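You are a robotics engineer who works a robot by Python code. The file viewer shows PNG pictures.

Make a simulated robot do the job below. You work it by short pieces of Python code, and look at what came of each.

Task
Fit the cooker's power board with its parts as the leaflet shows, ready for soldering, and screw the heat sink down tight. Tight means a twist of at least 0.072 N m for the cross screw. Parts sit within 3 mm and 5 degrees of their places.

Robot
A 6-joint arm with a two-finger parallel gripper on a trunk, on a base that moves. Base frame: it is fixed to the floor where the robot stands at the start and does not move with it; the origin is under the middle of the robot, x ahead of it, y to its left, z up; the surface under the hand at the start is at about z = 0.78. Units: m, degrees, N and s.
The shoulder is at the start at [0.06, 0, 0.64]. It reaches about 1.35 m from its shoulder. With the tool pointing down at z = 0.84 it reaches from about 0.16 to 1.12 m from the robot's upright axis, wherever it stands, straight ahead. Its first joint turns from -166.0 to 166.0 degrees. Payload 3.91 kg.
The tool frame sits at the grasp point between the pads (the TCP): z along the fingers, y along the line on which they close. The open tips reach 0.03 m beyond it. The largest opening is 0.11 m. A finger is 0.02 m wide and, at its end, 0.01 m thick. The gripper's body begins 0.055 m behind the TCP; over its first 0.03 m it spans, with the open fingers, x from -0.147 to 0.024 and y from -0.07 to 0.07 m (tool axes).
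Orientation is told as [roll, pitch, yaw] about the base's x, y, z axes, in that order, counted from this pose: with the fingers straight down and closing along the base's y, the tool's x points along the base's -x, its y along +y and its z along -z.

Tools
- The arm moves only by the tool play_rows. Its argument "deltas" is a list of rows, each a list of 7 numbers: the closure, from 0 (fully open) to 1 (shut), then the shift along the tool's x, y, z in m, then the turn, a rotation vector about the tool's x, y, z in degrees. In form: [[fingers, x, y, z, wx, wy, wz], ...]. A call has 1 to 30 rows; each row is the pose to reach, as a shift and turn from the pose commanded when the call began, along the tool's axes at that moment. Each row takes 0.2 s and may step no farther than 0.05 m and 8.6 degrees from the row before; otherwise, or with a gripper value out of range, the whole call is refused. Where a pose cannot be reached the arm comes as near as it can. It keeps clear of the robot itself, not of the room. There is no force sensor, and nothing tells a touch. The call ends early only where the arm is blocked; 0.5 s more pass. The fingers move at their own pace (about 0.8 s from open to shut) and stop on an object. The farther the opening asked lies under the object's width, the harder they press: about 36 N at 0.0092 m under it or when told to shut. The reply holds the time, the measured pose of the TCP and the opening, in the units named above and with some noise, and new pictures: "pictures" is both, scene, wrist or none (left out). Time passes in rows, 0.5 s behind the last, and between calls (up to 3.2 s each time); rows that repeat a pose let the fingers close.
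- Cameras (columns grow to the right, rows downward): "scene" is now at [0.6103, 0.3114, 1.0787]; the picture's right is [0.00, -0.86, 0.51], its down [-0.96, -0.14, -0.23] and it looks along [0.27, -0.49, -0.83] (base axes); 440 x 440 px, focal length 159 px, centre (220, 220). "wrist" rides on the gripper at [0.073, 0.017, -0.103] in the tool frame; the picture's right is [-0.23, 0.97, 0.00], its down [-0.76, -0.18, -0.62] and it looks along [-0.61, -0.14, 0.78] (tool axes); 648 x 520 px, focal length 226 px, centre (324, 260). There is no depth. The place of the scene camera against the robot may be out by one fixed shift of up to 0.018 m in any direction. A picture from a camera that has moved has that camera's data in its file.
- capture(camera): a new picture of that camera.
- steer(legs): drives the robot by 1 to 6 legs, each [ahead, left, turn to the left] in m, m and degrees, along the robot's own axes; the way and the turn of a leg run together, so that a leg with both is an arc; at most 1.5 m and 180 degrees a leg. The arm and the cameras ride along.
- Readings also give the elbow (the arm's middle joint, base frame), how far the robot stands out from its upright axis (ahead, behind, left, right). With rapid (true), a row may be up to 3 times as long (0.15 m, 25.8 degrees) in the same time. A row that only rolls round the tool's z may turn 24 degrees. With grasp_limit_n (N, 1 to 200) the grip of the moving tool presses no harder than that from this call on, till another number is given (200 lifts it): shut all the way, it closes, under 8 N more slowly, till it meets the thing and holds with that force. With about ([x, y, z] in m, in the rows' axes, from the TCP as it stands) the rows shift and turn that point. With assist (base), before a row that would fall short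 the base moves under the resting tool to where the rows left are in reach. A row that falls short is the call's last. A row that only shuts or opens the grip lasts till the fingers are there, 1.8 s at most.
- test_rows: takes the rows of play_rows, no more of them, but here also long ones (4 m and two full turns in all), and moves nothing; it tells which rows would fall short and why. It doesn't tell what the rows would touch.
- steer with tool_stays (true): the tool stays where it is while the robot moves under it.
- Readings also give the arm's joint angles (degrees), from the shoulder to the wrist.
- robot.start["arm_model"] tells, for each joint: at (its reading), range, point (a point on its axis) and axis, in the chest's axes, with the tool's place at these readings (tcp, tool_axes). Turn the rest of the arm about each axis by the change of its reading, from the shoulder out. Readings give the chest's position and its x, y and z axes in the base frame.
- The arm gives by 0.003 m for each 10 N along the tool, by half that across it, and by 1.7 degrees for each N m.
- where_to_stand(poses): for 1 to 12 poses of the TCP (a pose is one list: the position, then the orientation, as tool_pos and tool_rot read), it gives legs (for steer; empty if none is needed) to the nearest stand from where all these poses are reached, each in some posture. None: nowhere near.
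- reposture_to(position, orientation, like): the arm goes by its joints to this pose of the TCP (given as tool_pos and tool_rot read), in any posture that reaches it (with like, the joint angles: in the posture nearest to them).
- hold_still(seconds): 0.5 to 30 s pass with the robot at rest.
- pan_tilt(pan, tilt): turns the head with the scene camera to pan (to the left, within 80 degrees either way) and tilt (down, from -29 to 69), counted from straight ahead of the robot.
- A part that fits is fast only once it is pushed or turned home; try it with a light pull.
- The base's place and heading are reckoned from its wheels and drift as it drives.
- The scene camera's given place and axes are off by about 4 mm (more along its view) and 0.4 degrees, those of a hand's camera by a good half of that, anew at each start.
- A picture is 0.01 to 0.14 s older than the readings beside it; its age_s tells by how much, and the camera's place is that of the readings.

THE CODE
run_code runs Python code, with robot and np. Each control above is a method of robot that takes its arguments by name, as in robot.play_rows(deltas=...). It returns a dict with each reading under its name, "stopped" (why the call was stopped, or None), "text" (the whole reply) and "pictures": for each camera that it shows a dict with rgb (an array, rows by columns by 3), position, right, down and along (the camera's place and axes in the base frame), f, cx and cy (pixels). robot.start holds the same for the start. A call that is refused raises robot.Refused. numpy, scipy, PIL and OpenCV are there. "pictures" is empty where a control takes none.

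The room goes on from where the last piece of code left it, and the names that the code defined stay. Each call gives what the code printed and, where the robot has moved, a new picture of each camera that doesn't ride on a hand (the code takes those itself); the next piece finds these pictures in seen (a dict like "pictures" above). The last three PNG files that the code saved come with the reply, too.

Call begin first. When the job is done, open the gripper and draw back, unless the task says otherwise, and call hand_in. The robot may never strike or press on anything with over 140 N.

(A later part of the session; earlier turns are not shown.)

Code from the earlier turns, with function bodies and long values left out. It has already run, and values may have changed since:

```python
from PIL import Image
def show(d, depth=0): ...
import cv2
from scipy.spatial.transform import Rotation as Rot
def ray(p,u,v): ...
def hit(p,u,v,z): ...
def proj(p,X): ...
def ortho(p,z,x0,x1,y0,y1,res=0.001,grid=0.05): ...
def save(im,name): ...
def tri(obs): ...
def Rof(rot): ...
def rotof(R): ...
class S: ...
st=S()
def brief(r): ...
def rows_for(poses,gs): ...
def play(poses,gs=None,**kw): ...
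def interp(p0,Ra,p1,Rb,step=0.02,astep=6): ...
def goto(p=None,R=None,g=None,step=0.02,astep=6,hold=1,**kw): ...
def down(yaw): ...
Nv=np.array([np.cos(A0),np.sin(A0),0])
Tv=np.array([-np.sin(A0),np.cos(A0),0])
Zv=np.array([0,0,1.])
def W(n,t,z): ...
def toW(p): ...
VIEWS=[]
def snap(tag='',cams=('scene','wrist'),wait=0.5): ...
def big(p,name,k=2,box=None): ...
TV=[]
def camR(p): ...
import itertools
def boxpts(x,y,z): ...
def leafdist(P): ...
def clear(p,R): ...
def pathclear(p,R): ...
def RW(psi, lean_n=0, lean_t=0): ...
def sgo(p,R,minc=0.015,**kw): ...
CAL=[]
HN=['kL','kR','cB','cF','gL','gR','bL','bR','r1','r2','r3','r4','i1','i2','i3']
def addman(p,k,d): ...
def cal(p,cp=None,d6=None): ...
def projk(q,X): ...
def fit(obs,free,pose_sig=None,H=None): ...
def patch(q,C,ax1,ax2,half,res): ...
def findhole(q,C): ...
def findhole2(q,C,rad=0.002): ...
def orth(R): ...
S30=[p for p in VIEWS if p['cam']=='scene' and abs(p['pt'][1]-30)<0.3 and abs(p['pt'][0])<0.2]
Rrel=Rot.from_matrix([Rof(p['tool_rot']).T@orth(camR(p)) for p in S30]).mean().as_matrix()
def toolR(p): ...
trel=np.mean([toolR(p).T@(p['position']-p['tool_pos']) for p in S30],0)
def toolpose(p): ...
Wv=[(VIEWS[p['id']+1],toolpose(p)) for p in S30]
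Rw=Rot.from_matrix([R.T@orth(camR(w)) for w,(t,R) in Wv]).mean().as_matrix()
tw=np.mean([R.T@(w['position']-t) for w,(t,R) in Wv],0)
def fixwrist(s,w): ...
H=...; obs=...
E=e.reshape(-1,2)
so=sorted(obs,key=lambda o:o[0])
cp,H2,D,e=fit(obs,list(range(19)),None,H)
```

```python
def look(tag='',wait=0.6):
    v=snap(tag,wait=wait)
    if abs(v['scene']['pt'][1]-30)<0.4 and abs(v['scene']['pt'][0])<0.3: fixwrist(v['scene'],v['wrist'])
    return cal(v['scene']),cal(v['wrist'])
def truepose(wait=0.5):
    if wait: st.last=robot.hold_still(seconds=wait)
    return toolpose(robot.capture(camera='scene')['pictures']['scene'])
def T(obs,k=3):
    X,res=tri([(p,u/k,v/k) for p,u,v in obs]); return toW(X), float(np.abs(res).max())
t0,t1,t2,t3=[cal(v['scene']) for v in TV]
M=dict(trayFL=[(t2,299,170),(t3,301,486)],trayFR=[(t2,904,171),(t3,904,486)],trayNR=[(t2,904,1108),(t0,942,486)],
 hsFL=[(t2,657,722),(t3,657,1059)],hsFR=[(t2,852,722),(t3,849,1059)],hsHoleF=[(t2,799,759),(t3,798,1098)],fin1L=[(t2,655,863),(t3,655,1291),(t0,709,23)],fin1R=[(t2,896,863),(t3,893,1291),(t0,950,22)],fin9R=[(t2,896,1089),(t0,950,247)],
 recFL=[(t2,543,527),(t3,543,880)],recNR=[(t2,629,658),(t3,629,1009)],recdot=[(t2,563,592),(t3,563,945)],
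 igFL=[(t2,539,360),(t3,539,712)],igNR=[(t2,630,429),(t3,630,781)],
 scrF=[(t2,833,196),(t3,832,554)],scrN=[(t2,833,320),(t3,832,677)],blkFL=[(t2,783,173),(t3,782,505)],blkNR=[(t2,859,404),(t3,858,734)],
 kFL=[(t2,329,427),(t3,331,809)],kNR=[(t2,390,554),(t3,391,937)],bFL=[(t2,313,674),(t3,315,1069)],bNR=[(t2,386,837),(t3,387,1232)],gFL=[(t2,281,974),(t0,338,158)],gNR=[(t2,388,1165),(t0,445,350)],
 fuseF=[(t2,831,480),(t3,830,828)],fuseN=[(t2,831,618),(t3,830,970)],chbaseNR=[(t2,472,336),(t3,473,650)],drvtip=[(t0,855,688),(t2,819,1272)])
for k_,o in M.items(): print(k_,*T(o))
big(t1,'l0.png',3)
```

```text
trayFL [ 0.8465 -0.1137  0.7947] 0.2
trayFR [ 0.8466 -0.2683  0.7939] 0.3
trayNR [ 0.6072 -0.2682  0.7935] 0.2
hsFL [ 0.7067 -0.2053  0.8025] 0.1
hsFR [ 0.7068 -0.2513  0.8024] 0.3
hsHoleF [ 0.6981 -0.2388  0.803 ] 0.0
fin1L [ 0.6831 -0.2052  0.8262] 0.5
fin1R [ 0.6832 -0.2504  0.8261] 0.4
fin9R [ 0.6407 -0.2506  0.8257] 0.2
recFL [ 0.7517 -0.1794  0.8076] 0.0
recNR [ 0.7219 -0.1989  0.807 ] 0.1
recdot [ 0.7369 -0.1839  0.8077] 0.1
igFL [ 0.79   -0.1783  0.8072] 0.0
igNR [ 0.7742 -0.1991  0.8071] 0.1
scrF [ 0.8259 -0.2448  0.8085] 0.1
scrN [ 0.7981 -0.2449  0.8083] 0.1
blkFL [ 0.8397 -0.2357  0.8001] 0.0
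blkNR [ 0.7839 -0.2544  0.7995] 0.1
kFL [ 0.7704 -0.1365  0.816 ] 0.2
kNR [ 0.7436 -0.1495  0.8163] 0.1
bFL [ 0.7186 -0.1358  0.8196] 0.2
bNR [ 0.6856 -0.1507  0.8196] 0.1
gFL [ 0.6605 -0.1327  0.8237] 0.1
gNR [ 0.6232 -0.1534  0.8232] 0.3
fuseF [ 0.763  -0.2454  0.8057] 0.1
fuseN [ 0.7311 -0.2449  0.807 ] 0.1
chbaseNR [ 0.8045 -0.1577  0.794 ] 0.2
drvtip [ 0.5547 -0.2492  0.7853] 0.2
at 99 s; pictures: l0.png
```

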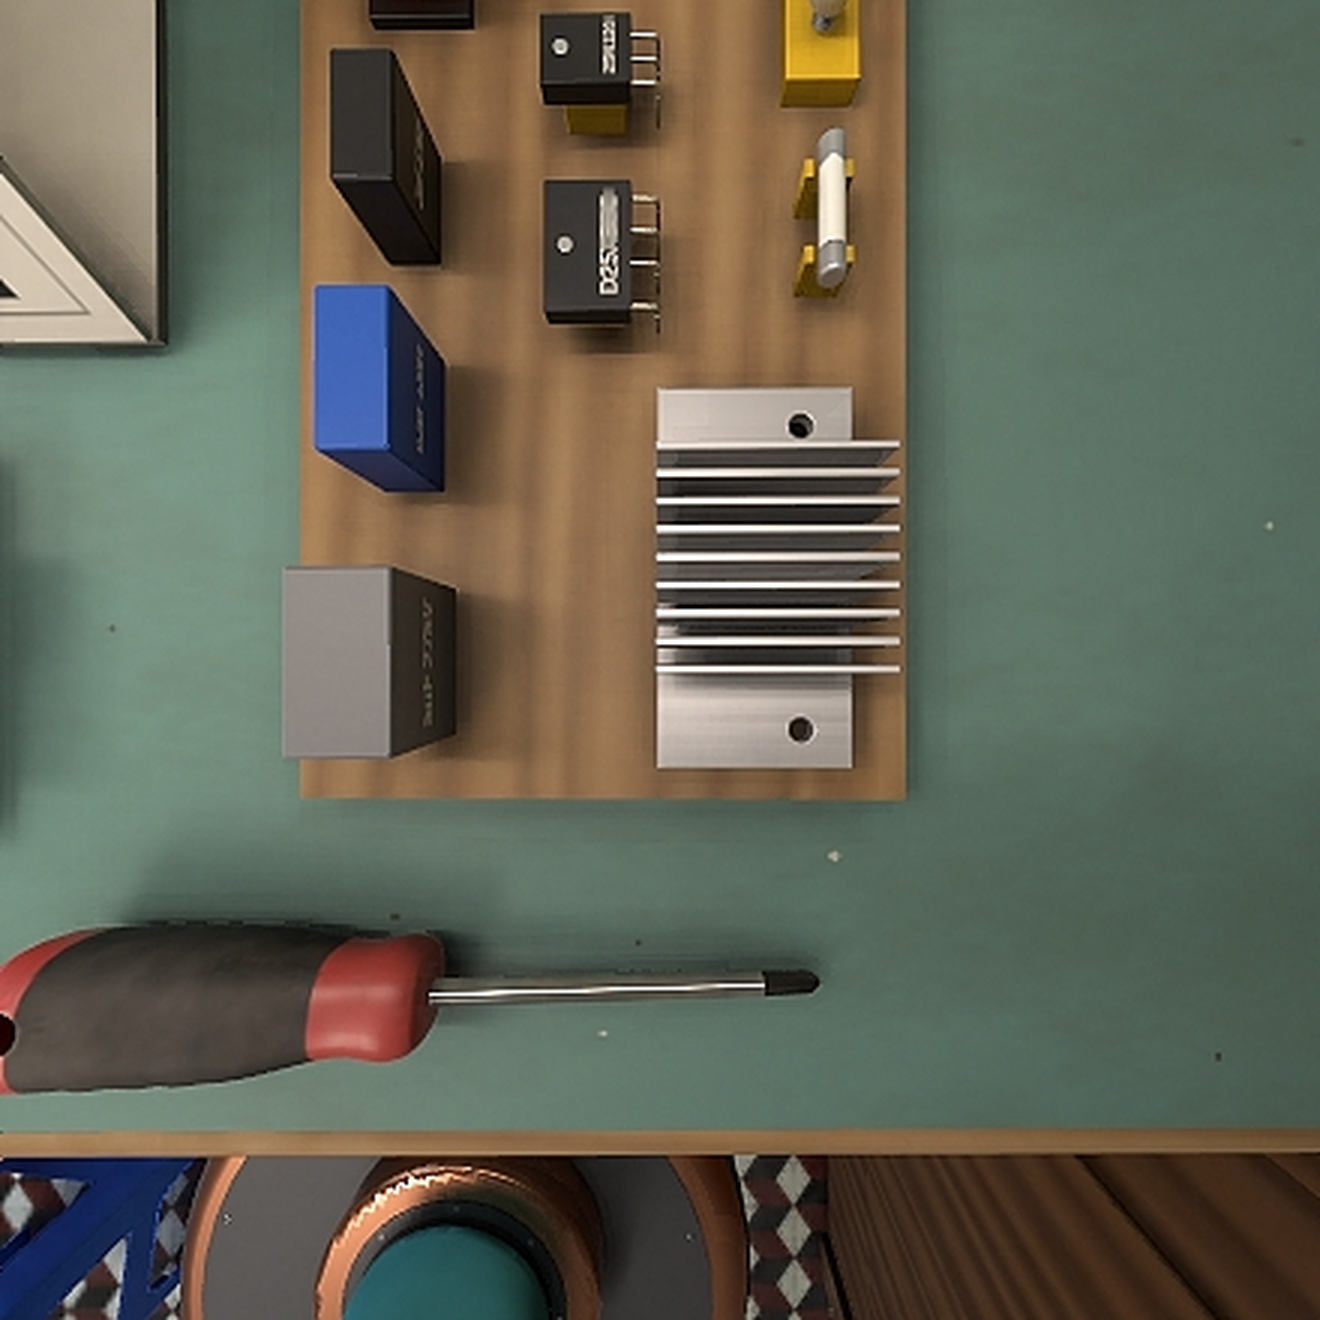

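```python
r=sgo(W(0.60,0.13,0.95),RW(90),astep=8)
r=sgo(W(0.56,0.05,0.97),RW(0),astep=8)
r=sgo(W(0.58,-0.10,0.95),RW(-90),astep=8,step=0.03)
r=sgo(W(0.70,-0.29,0.92),RW(-90),astep=8,step=0.03)
def gw(w): return float(np.clip(1-w/0.11,0,1))
r=goto(g=gw(0.03),hold=4); brief(r)
s,w=look('fing'); F30=(s,w)
print(toW(s['tp']),rotof(s['tR']))
def toolpt(q,x): return q['tp']+np.asarray(x)@q['tR'].T
def draw(q,segs,name,k=3,box=None,pts=None,col=(0,255,0)):
    im=Image.fromarray(q['rgb']); 
    if box is None: box=(0,0,im.width,im.height)
    im=im.crop(box); im=np.array(im.resize((int(im.width*k),int(im.height*k)),Image.BICUBIC))
    def P(X): 
        uv=(projk(q,X)-box[:2])*k-0.5; return (int(round(uv[0]*16)),int(round(uv[1]*16)))
    for sg in segs:
        a,b=sg[:2]
        if min((a-q['position'])@q['along'],(b-q['position'])@q['along'])<0.005: continue
        cv2.line(im,P(a),P(b),sg[2] if len(sg)>2 else col,1,cv2.LINE_AA,4)
    for X in (pts if pts is not None else []): cv2.circle(im,P(X),32,(255,0,255),1,cv2.LINE_AA,4)
    if name: save(im,name)
    return im
def boxsegs(f,x,y,z):
    c=[np.array(q) for q in itertools.product(x,y,z)]
    return [(f(c[i]),f(c[j])) for i in range(8) for j in range(i) if bin(i^j).count('1')==1]
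def fingsegs(q,wd):
    return sum([boxsegs(lambda x:toolpt(q,x),(-.01,.01),(sg*wd/2,sg*(wd/2+.01)),(0.03,0.0)) for sg in(1,-1)],[])
draw(s,fingsegs(s,s['width']),'l0.png',3); draw(w,fingsegs(w,w['width']),'l1.png',5,(220,120,440,320))
```

```text
t 110.8 pos [0.754, -0.0481, 0.9227] rot [0.2, 0.2, -71.1] w 0.0296 q [4.0, 10.1, 0.0, 93.8, 0.2, 76.0, 67.1] stop None
[ 0.6979 -0.2904  0.9211] [  0.0602   0.2065 -71.1138]
at 111 s; pictures: scene, l0.png, l1.png
```

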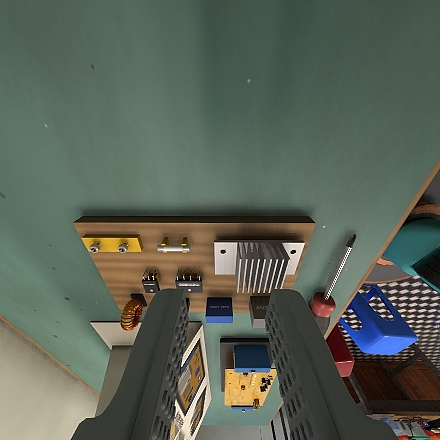

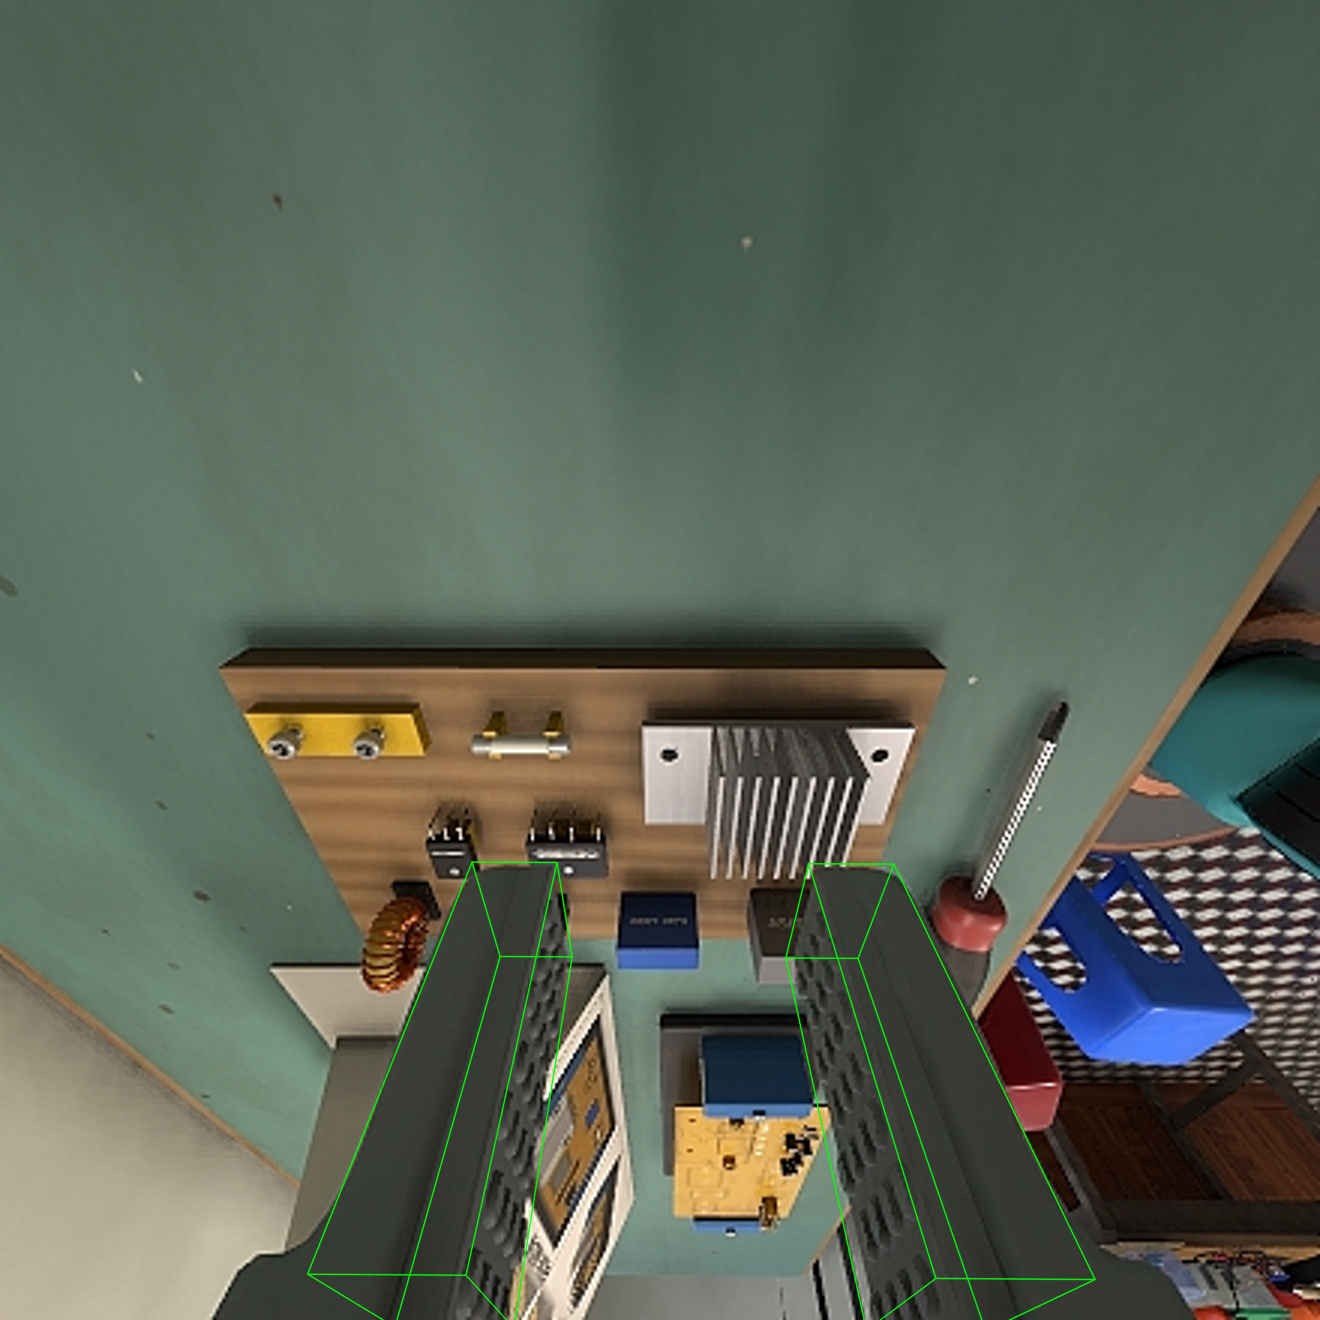

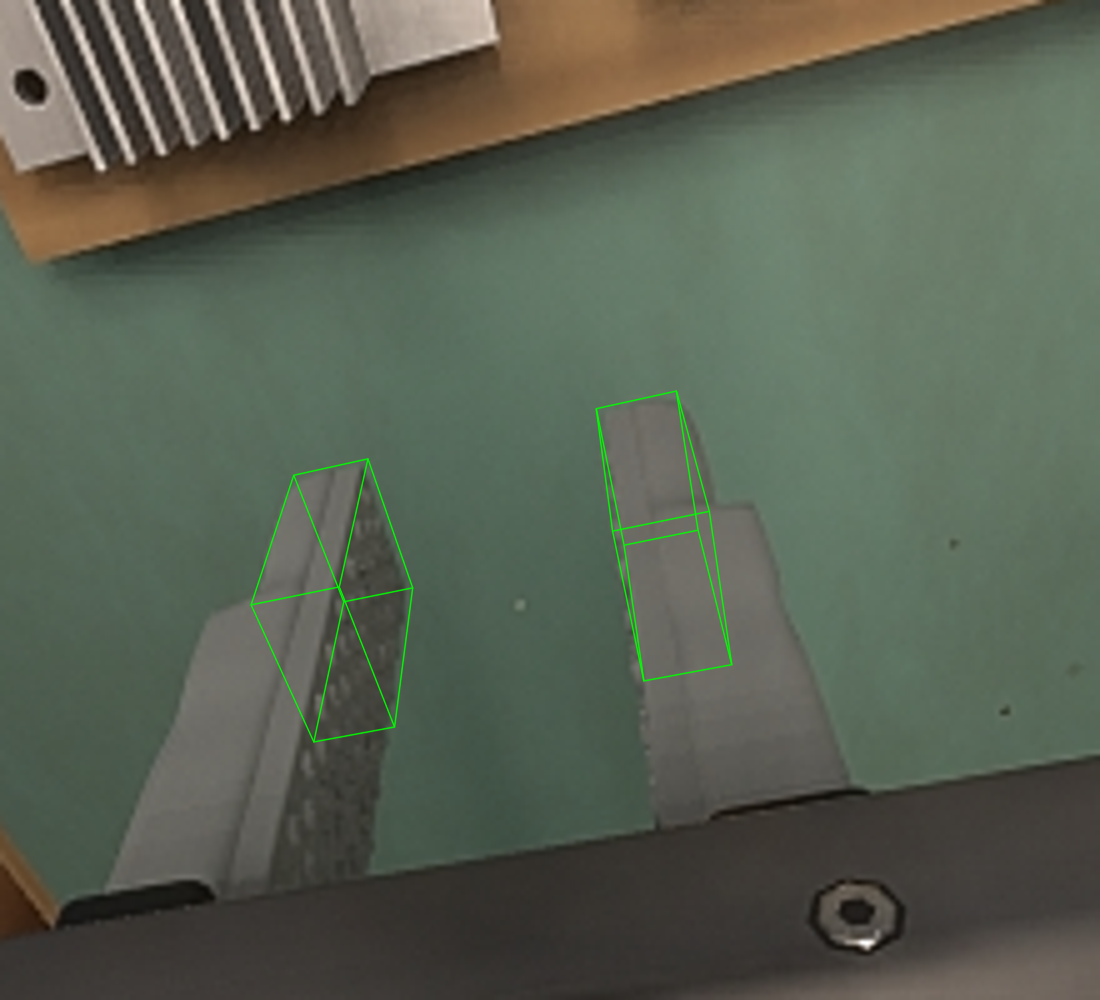

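```python
r=goto(g=0.0,hold=3)
SV=[]
for n_ in (0.66,0.74,0.81):
    r=sgo(W(n_,-0.295,0.90 if not SV else 0.825),RW(-90))
    r=sgo(W(n_,-0.295,0.825),RW(-90)); brief(r)
    SV.append(look('side'))
for i in range(3): big(SV[i][0],'l%d.png'%i,6,(110,270,330,420))
```

```text
t 115.4 pos [0.7184, -0.0646, 0.825] rot [0.0, 0.3, -71.0] w 0.1099 q [5.6, 9.2, 0.0, 105.2, 0.3, 65.6, 65.4] stop None
t 117.9 pos [0.7948, -0.0382, 0.8266] rot [0.1, 0.3, -71.0] w 0.1099 q [3.0, 15.9, 0.0, 96.2, 0.2, 67.8, 68.0] stop None
t 120.4 pos [0.8613, -0.0149, 0.8262] rot [0.1, 0.3, -71.0] w 0.1099 q [1.1, 21.9, 0.0, 87.3, 0.2, 70.6, 69.9] stop None
at 121 s; pictures: scene, l0.png, l1.png, l2.png
```

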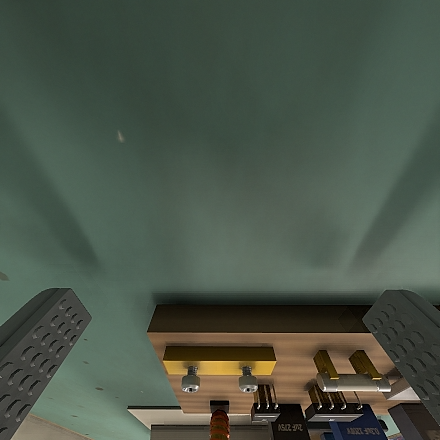

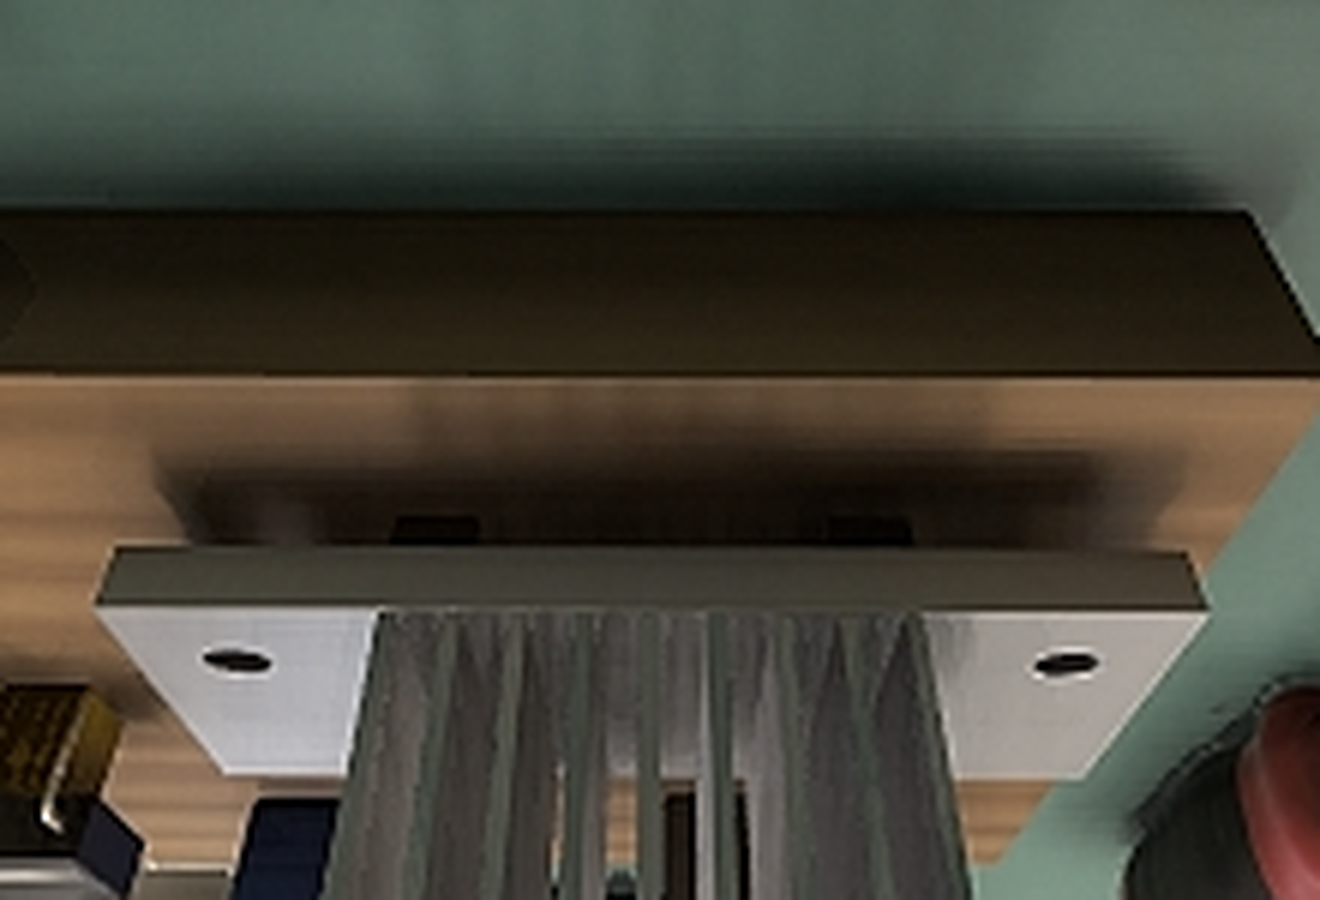

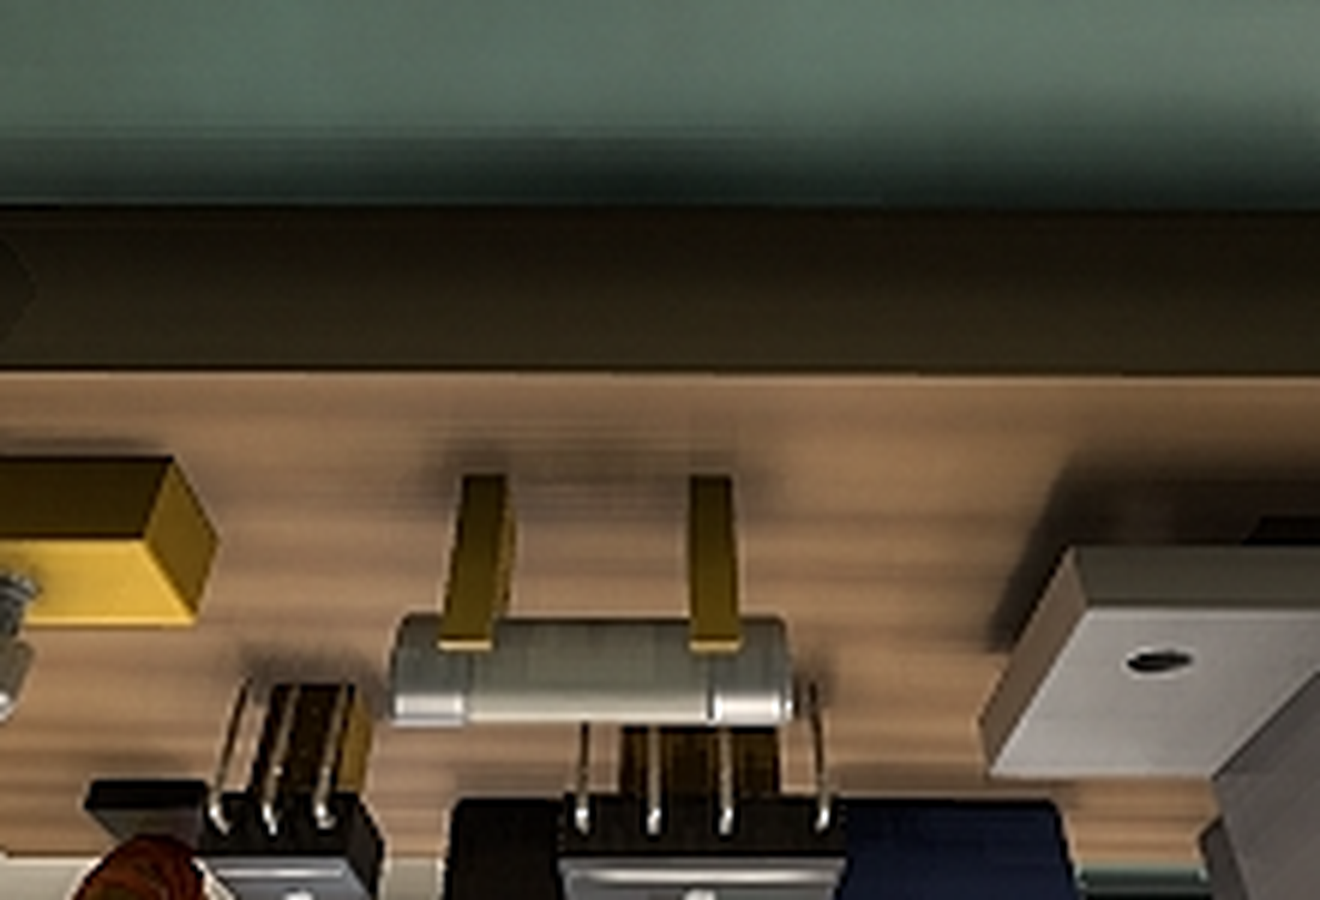

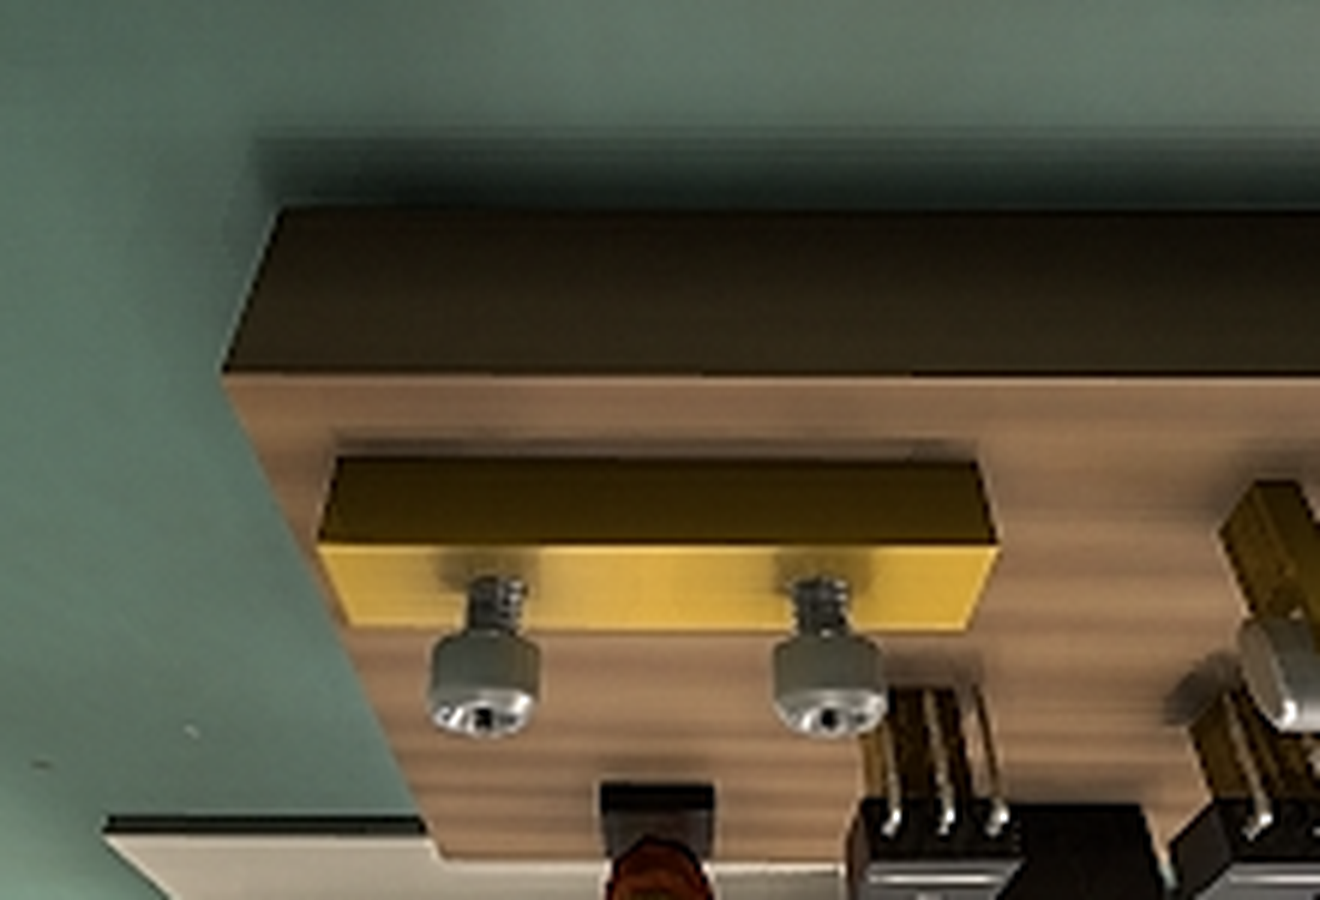

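```python
def rect(q,O,U,V,ur,vr,res=0.0001,tick=0.005,gain=1.0,grid=False,name=None,marks=None):
    # image of the plane O+u*U+v*V ; u grows to the right (ur[0]->ur[1]), v from top (vr[0]) to bottom (vr[1])
    us=np.linspace(ur[0],ur[1],int(round(abs(ur[1]-ur[0])/res))+1); vs=np.linspace(vr[0],vr[1],int(round(abs(vr[1]-vr[0])/res))+1)
    A,B=np.meshgrid(us,vs); P=O+A[...,None]*U+B[...,None]*V
    uv=projk(q,P).astype(np.float32); uv[(P-q['position'])@q['along']<=0.003]=-100
    im=cv2.remap(q['rgb'],uv[...,0]-0.5,uv[...,1]-0.5,cv2.INTER_CUBIC)
    if gain!=1: im=(255*(im/255.)**(1/gain)).astype(np.uint8)
    im=im.copy()
    cu=lambda u:(u-ur[0])/(ur[1]-ur[0])*(len(us)-1); cv_=lambda v:(v-vr[0])/(vr[1]-vr[0])*(len(vs)-1)
    if tick:
        for u in np.arange(np.ceil(min(ur)/tick-1e-9),max(ur)/tick+1e-9)*tick:
            c=int(round(cu(u))); cv2.line(im,(c,0),(c,im.shape[0] if grid else 8),(0,255,255),1); cv2.putText(im,'%.0f'%(u*1000),(c-12,20),0,0.38,(0,255,255),1)
        for v in np.arange(np.ceil(min(vr)/tick-1e-9),max(vr)/tick+1e-9)*tick:
            c=int(round(cv_(v))); cv2.line(im,(0,c),(im.shape[1] if grid else 8,c),(0,255,255),1); cv2.putText(im,'%.0f'%(v*1000),(10,c+4),0,0.38,(0,255,255),1)
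    for m in (marks or []):
        c=(int(round(cu(m[0])*16)),int(round(cv_(m[1])*16)))
        if len(m)>2: cv2.circle(im,c,int(m[2]/res*16),(0,255,0),1,cv2.LINE_AA,4)
        cv2.circle(im,c,24,(255,0,255),-1,cv2.LINE_AA,4)
    if name: save(im,name)
    return im
def top(q,z,nr,tr,**kw): return rect(q,Zv*z,Tv,Nv,(max(tr),min(tr)),(max(nr),min(nr)),**kw)
def sideT(q,t,nr,zr,**kw): return rect(q,Tv*t,Nv,Zv,(min(nr),max(nr)),(max(zr),min(zr)),**kw)
def sideN(q,n,tr,zr,**kw): return rect(q,Nv*n,Tv,Zv,(max(tr),min(tr)),(max(zr),min(zr)),**kw)
def vcat(*ims):
    wd=max(i.shape[1] for i in ims); return np.vstack([np.pad(i,((0,4),(0,wd-i.shape[1]),(0,0))) for i in ims])
def hcat(*ims):
    h=max(i.shape[0] for i in ims); return np.hstack([np.pad(i,((0,h-i.shape[0]),(0,4),(0,0))) for i in ims])
save(vcat(sideT(SV[2][0],-0.245,(0.72,0.84),(0.79,0.82),gain=1.5),sideT(SV[1][0],-0.245,(0.72,0.84),(0.79,0.82),gain=1.5),sideT(SV[1][0],-0.2050,(0.70,0.82),(0.79,0.815),gain=1.5),sideT(SV[0][0],-0.2513,(0.605,0.725),(0.79,0.83),gain=1.5)),'l0.png')
save(hcat(top(t2,0.8074,(0.71,0.80),(-0.215,-0.17)),top(t3,0.8074,(0.71,0.80),(-0.215,-0.17)),top(t1,0.8074,(0.71,0.80),(-0.215,-0.17))),'l1.png')
bq=cal(CAL[1]['scene']); 
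save(vcat(top(bq,0.82,(0.605,0.69),(0.01,0.12)),top(bq,0.8245,(0.64,0.67),(0.01,0.12))),'l2.png')
```

```text
at 121 s; pictures: l0.png, l1.png, l2.png
```

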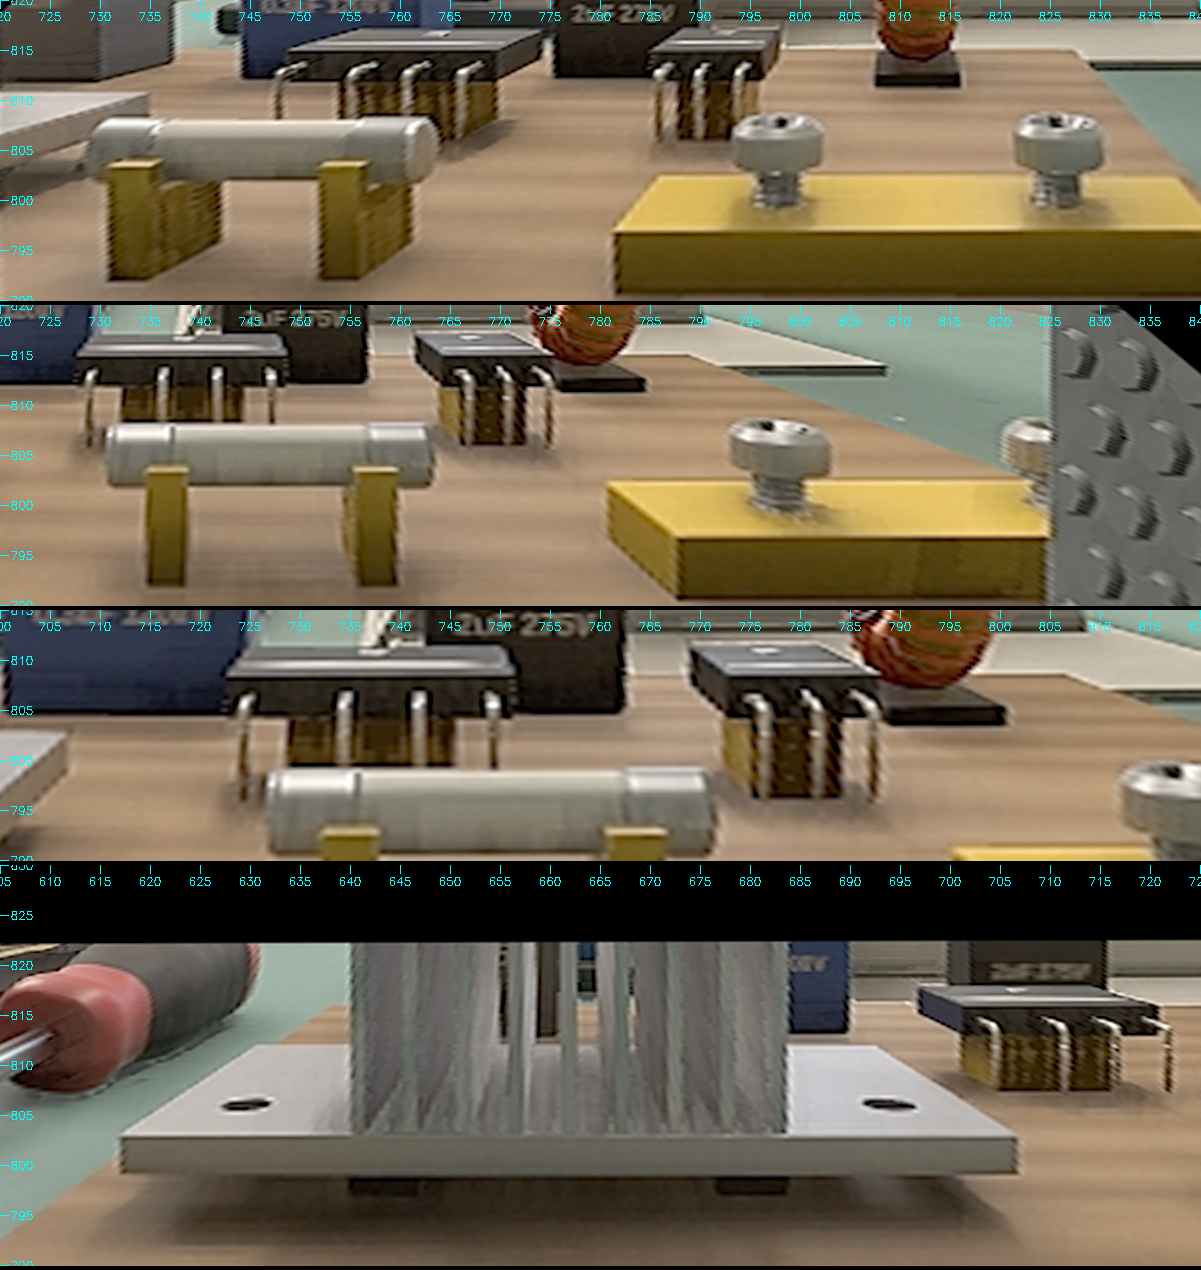

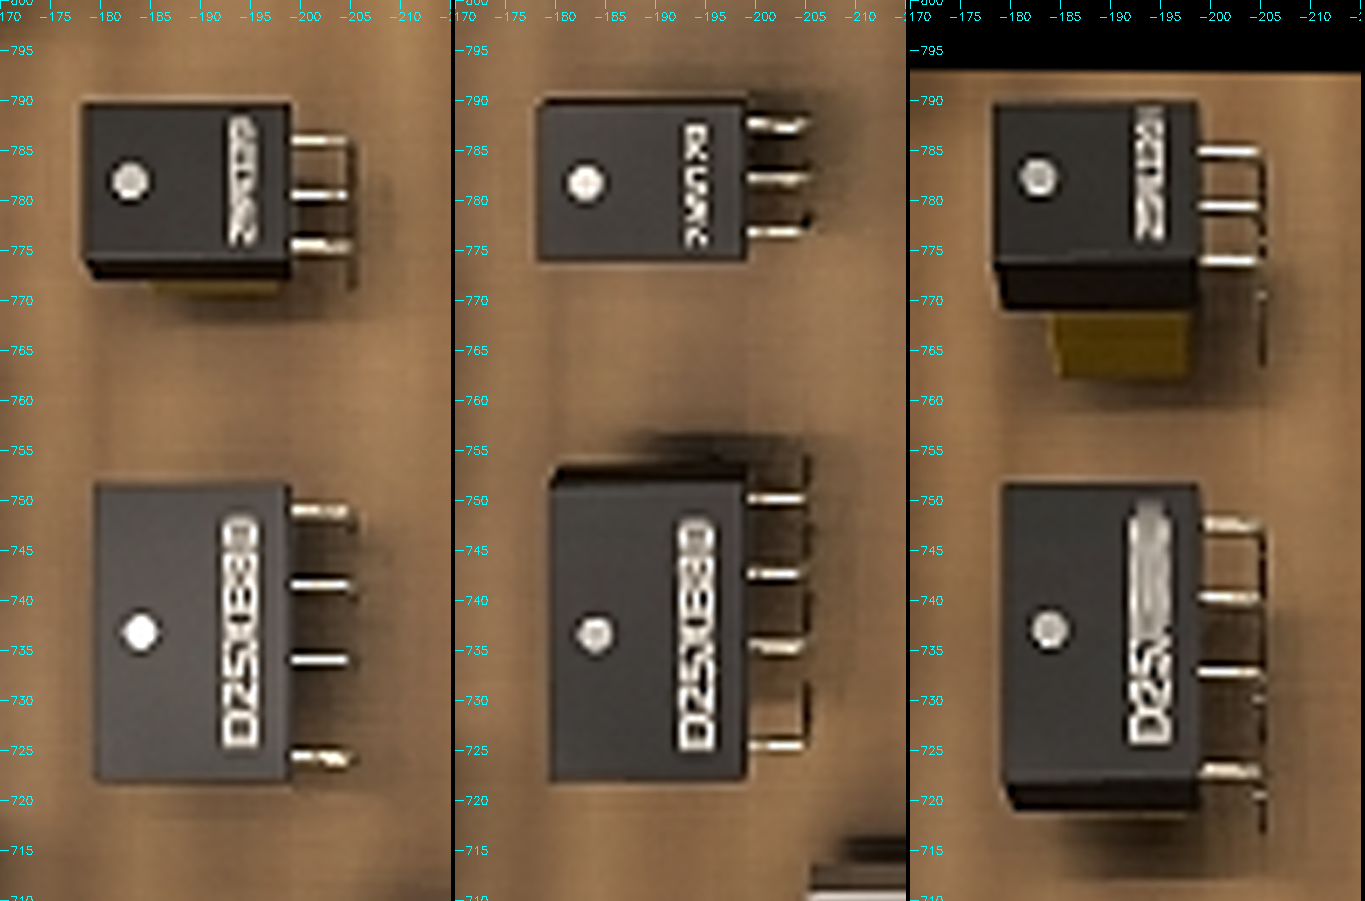

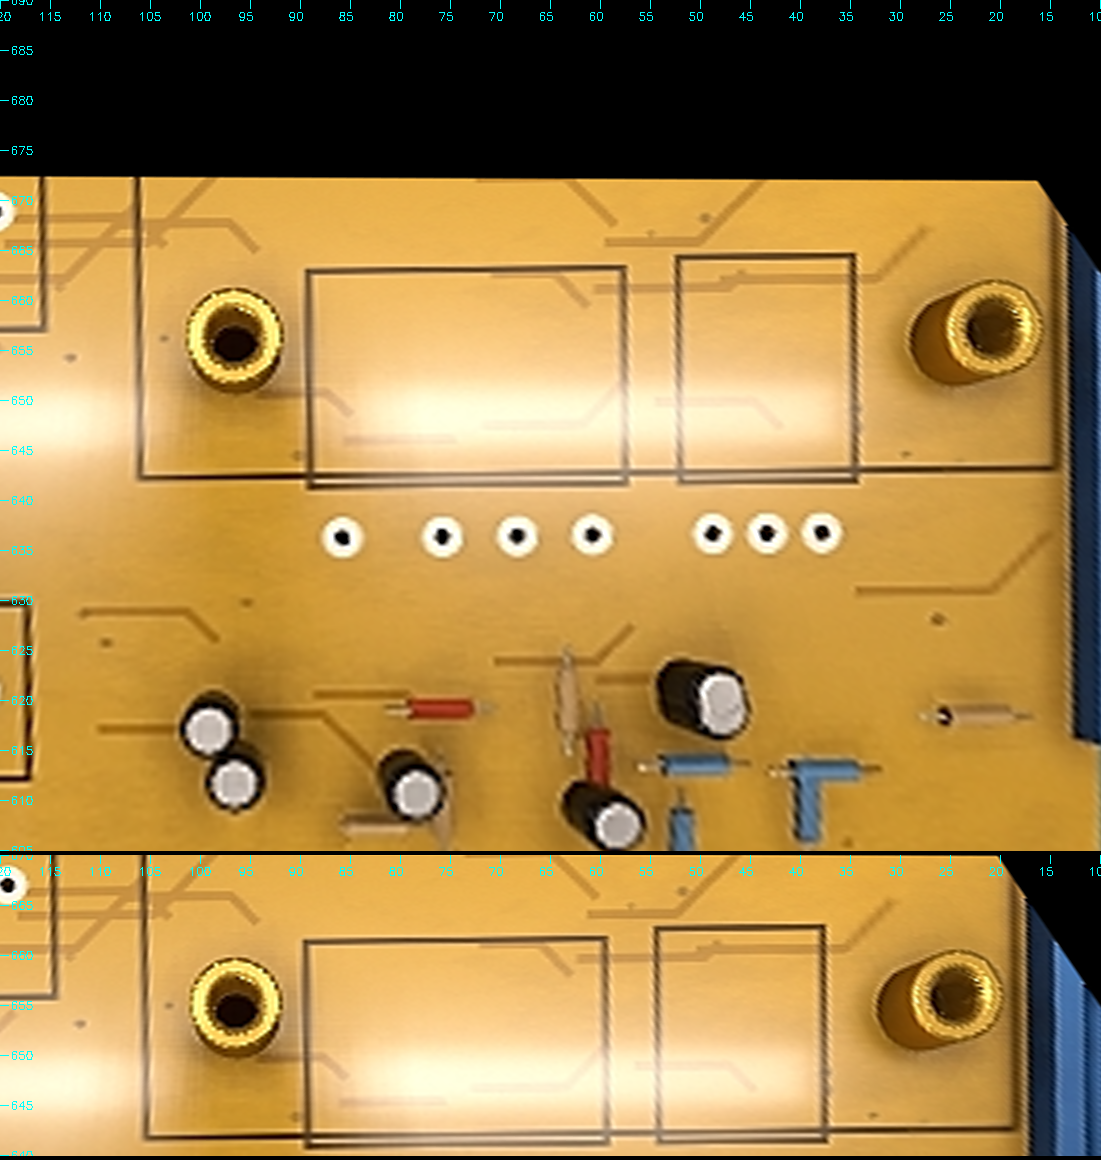

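```python
r=sgo(W(0.81,-0.295,0.95),RW(-90),step=0.03)
r=sgo(np.array([0.60,-0.05,1.05]),RW(-90),step=0.04,g=1.0)
SUP=[]
def probe(yaw,th):
    R=Rot.from_euler('y',-th,degrees=True).as_matrix()@down(yaw)
    r=sgo(np.array([0.60,-0.05,1.05]),R,astep=8); assert not r['stopped']
    r=robot.hold_still(seconds=0.5)
    Rm=Rof(r['tool_rot']); d=Rm.T@np.array([1.,0,0]); h=r['stands out'][0]+r['robot x, y, heading'][0]-r['tool_pos'][0]
    SUP.append((d,h)); print(yaw,th,d.round(2),round(h,4),r['joint angles'])
for yaw,ths in ((-90,(0,15,30,45)),(-45,(30,0)),(0,(0,15,30,45,60)),(45,(30,0)),(90,(0,15,30,45)),(135,(30,0)),(165,(0,15,30,45))):
    for th in ths: probe(yaw,th)
r=sgo(np.array([0.60,-0.05,1.05]),down(90),astep=8)
```

```text
-90 0 [-0.  1. -0.] 0.0577 [5.6, -5.5, 0.0, 97.9, 0.4, 87.5, 84.2]
-90 15 [-0.    0.97  0.26] 0.0405 [6.1, -10.6, 0.0, 103.4, 1.8, 72.1, 83.4]
-90 30 [0.01 0.87 0.5 ] 0.0242 [6.7, -15.5, 0.0, 109.7, 4.1, 55.8, 82.2]
-90 45 [0.   0.7  0.71] 0.0292 [7.4, -19.5, 0.0, 116.1, 8.5, 38.7, 78.3]
-45 30 [-0.61  0.61  0.5 ] 0.0504 [6.8, -15.4, 0.0, 109.6, 4.3, 55.9, 36.7]
-45 0 [-0.71  0.71 -0.  ] 0.1024 [5.5, -5.5, 0.0, 97.9, 0.1, 87.6, 39.6]
0 0 [-1.  0. -0.] 0.1105 [5.5, -5.6, 0.0, 97.9, 0.1, 87.5, -5.5]
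0 15 [-0.97 -0.    0.26] 0.0827 [6.2, -10.7, 0.0, 103.4, 1.9, 72.1, -6.5]
0 30 [-0.86 -0.    0.5 ] 0.0506 [6.8, -15.4, 0.0, 109.6, 4.5, 55.8, -8.4]
0 45 [-0.71 -0.    0.71] 0.0318 [7.5, -19.4, 0.0, 116.0, 9.0, 39.0, -12.3]
0 60 [-0.5   0.    0.87] 0.0326 [8.1, -22.5, 0.0, 122.7, 19.9, 21.2, -22.4]
45 30 [-0.61 -0.61  0.5 ] 0.0525 [6.7, -15.4, 0.0, 109.6, 4.2, 55.9, -53.0]
45 0 [-0.71 -0.71 -0.  ] 0.1024 [5.4, -5.5, 0.0, 97.9, 0.0, 87.6, -50.3]
90 0 [ 0. -1. -0.] 0.0589 [5.4, -5.5, 0.0, 97.9, 0.1, 87.6, -95.5]
90 15 [ 0.   -0.97  0.26] 0.0418 [6.1, -10.7, 0.0, 103.5, 1.9, 72.1, -96.5]
90 30 [ 0.   -0.86  0.5 ] 0.0248 [6.8, -15.4, 0.0, 109.6, 4.5, 55.9, -98.4]
90 45 [ 0.   -0.71  0.71] 0.0297 [7.6, -19.5, 0.0, 116.2, 9.1, 38.8, -102.5]
135 30 [ 0.61 -0.61  0.5 ] 0.0276 [6.8, -15.5, 0.0, 109.7, 4.5, 55.8, -143.4]
135 0 [ 0.71 -0.71 -0.  ] 0.063 [5.5, -5.5, 0.0, 97.9, 0.1, 87.6, -140.6]
165 0 [ 0.97 -0.26 -0.  ] 0.096 [5.4, -5.4, 0.0, 97.8, 0.1, 87.7, -170.5]
165 15 [ 0.93 -0.25  0.26] 0.0633 [6.0, -10.7, 0.0, 103.5, 1.7, 72.0, -171.4]
165 30 [ 0.84 -0.23  0.5 ] 0.0264 [6.5, -15.4, 0.0, 109.6, 3.5, 56.0, -172.4]
165 45 [ 0.8  -0.23  0.55] 0.0265 [6.4, -16.5, 0.0, 111.2, 3.9, 51.7, -172.1]
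at 169 s; pictures: scene
```

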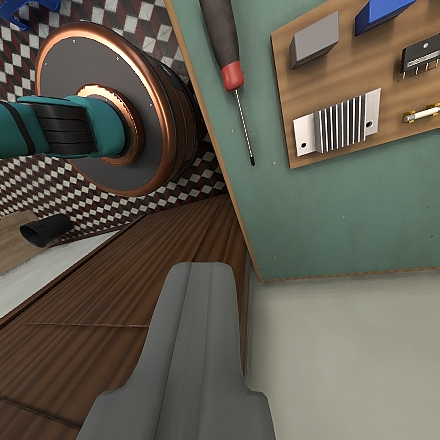

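```python
print(r['text'])
tp,tR=truepose(); print(toW(tp),rotof(tR))
st.p,st.R=tp,tR
def angle(Ra,Rb): return np.degrees(np.linalg.norm(Rot.from_matrix(Ra@Rb.T).as_rotvec()))
class Short(Exception): pass
def play(poses,gs=None,tol=(0.006,1.5),**kw):
    if gs is None: gs=[st.g]*len(poses)
    r=None
    for i in range(0,len(poses),30):
        ps=poses[i:i+30]; g=gs[i:i+30]
        r=robot.play_rows(deltas=rows_for(ps,g),**kw)
        st.last=r; st.g=g[-1]
        st.p=np.array(ps[-1][0],float); st.R=ps[-1][1].copy()
        dp=np.linalg.norm(r['tool_pos']-st.p); da=angle(Rof(r['tool_rot']),st.R)
        if r['stopped'] or 'short' in r['text'] or dp>tol[0] or da>tol[1]:
            print('NOT REACHED',dp,da,r['text'])
            if r['stopped'] or 'short' in r['text']:
                st.p,st.R=truepose(); 
            raise Short()
    return r
```

```text
t: 169.1
tool_pos: [0.599, -0.0496, 1.0518]
tool_rot: [11.3, 0.0, 89.6]
width: 0.0
joint angles: [4.9, -1.7, 0.0, 94.4, -0.9, 98.5, -94.4]
elbow: [0.0867, -0.0026, 1.2351]
joints allow a turn about the tool's z of: [260.0, -70.0]
robot x, y, heading: [0.0014, 0.0017, -0.0]
stands out: [0.687, 0.305, 0.305, 0.305]
chest position: [0.061, 0.0009, 0.6409]
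chest axes: [[1.0, 0.0, -0.0028], [0.0, 1.0, 0.0002], [0.0028, -0.0002, 1.0]]
head pan, tilt: [0.0, 30.1]
[ 0.5495 -0.2412  1.0517] [11.3361  0.021  89.5266]
at 170 s; pictures: scene
```

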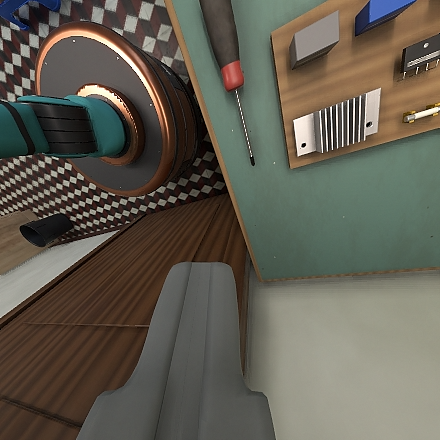

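```python
HAND=np.array(boxpts((-.01,.01),(-.04,.04),(0.03,-0.05))+boxpts((-.03,.024),(-.06,0,.06),(-.055,-.2))+boxpts((-.112,),(-.036,0,.036),(-.085,-.14,-.2))+boxpts((-.06,),(-.036,.036),(-.015,))+boxpts((.098,),(-.005,.04),(-.11,-.14))+boxpts((.075,),(-.005,.04),(-.088,))+boxpts((-.06,.06),(-.06,.06),(-.2,-.3)))
def fine(p,R,iters=4,tol=0.00012,atol=0.06,verbose=True,step=0.02,**kw):
    p=np.array(p,float)
    for i in range(iters):
        sgo(p,R,step=step,minc=0.008,**kw)
        tp,tR=truepose(0.5)
        e=np.linalg.norm(tp-p); a=angle(tR,R)
        st.p,st.R=tp,tR
        if verbose: print('  err mm',(toW(tp-p)*1000).round(2),'deg',round(a,3))
        if e<tol and a<atol: break
    return tp,tR
r=sgo(W(0.60,-0.22,0.98),RW(90),astep=8,g=gw(0.038))
r=sgo(W(0.7368,-0.2025,0.90),RW(90))
fine(W(0.7368,-0.2025,0.85),RW(90))
s,w=look('rec'); print(s['width'])
def partsegs(f,name):
    if name=='rec':
        sg=boxsegs(f,(-.01,.01),(-.015,.015),(0,-.0045))
        for y in (0.0125,0.0025,-0.005,-0.0125): sg+=[(f([-.01,y,-.00225]),f([-.016,y,-.00225])),(f([-.016,y,-.00225]),f([-.016,y,-.0115]))]
    if name=='igbt':
        sg=boxsegs(f,(-.0105,.0105),(-.008,.008),(0,-.0045))
        for y in (0.00545,0,-0.00545): sg+=[(f([-.0105,y,-.00225]),f([-.0165,y,-.00225])),(f([-.0165,y,-.00225]),f([-.0165,y,-.0115]))]
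    return sg
def frame(o,yaw):
    R=Rot.from_euler('z',19+yaw,degrees=True).as_matrix(); return lambda x:o+R@np.asarray(x)
def zoom(q,C,segs,half=0.03,size=660,pts=None,gain=1.0):
    uv=projk(q,C); d=(C-q['position'])@q['along']; h=int(q['f']*half/d)
    box=(int(uv[0])-h,int(uv[1])-h,int(uv[0])+h,int(uv[1])+h)
    if gain!=1: q=dict(q); q['rgb']=(255*(q['rgb']/255.)**(1/gain)).astype(np.uint8)
    return draw(q,segs,None,size/(2*h),box,pts)
fr=frame(W(0.7368,-0.1891,0.8075),90); sg=partsegs(fr,'rec')
C=fr([-.005,0,0])
save(vcat(hcat(zoom(s,C,sg),zoom(w,C,sg)),hcat(zoom(s,C,[]),zoom(w,C,[]))),'l0.png')
```

```text
err mm [ 0.57 -1.39 -0.36] deg 0.3
  err mm [-0.77  0.23  0.24] deg 0.304
  err mm [ 0.12 -0.26 -0.53] deg 0.441
  err mm [ 1.05 -0.15  0.12] deg 0.297
0.0377
at 179 s; pictures: scene, l0.png
```

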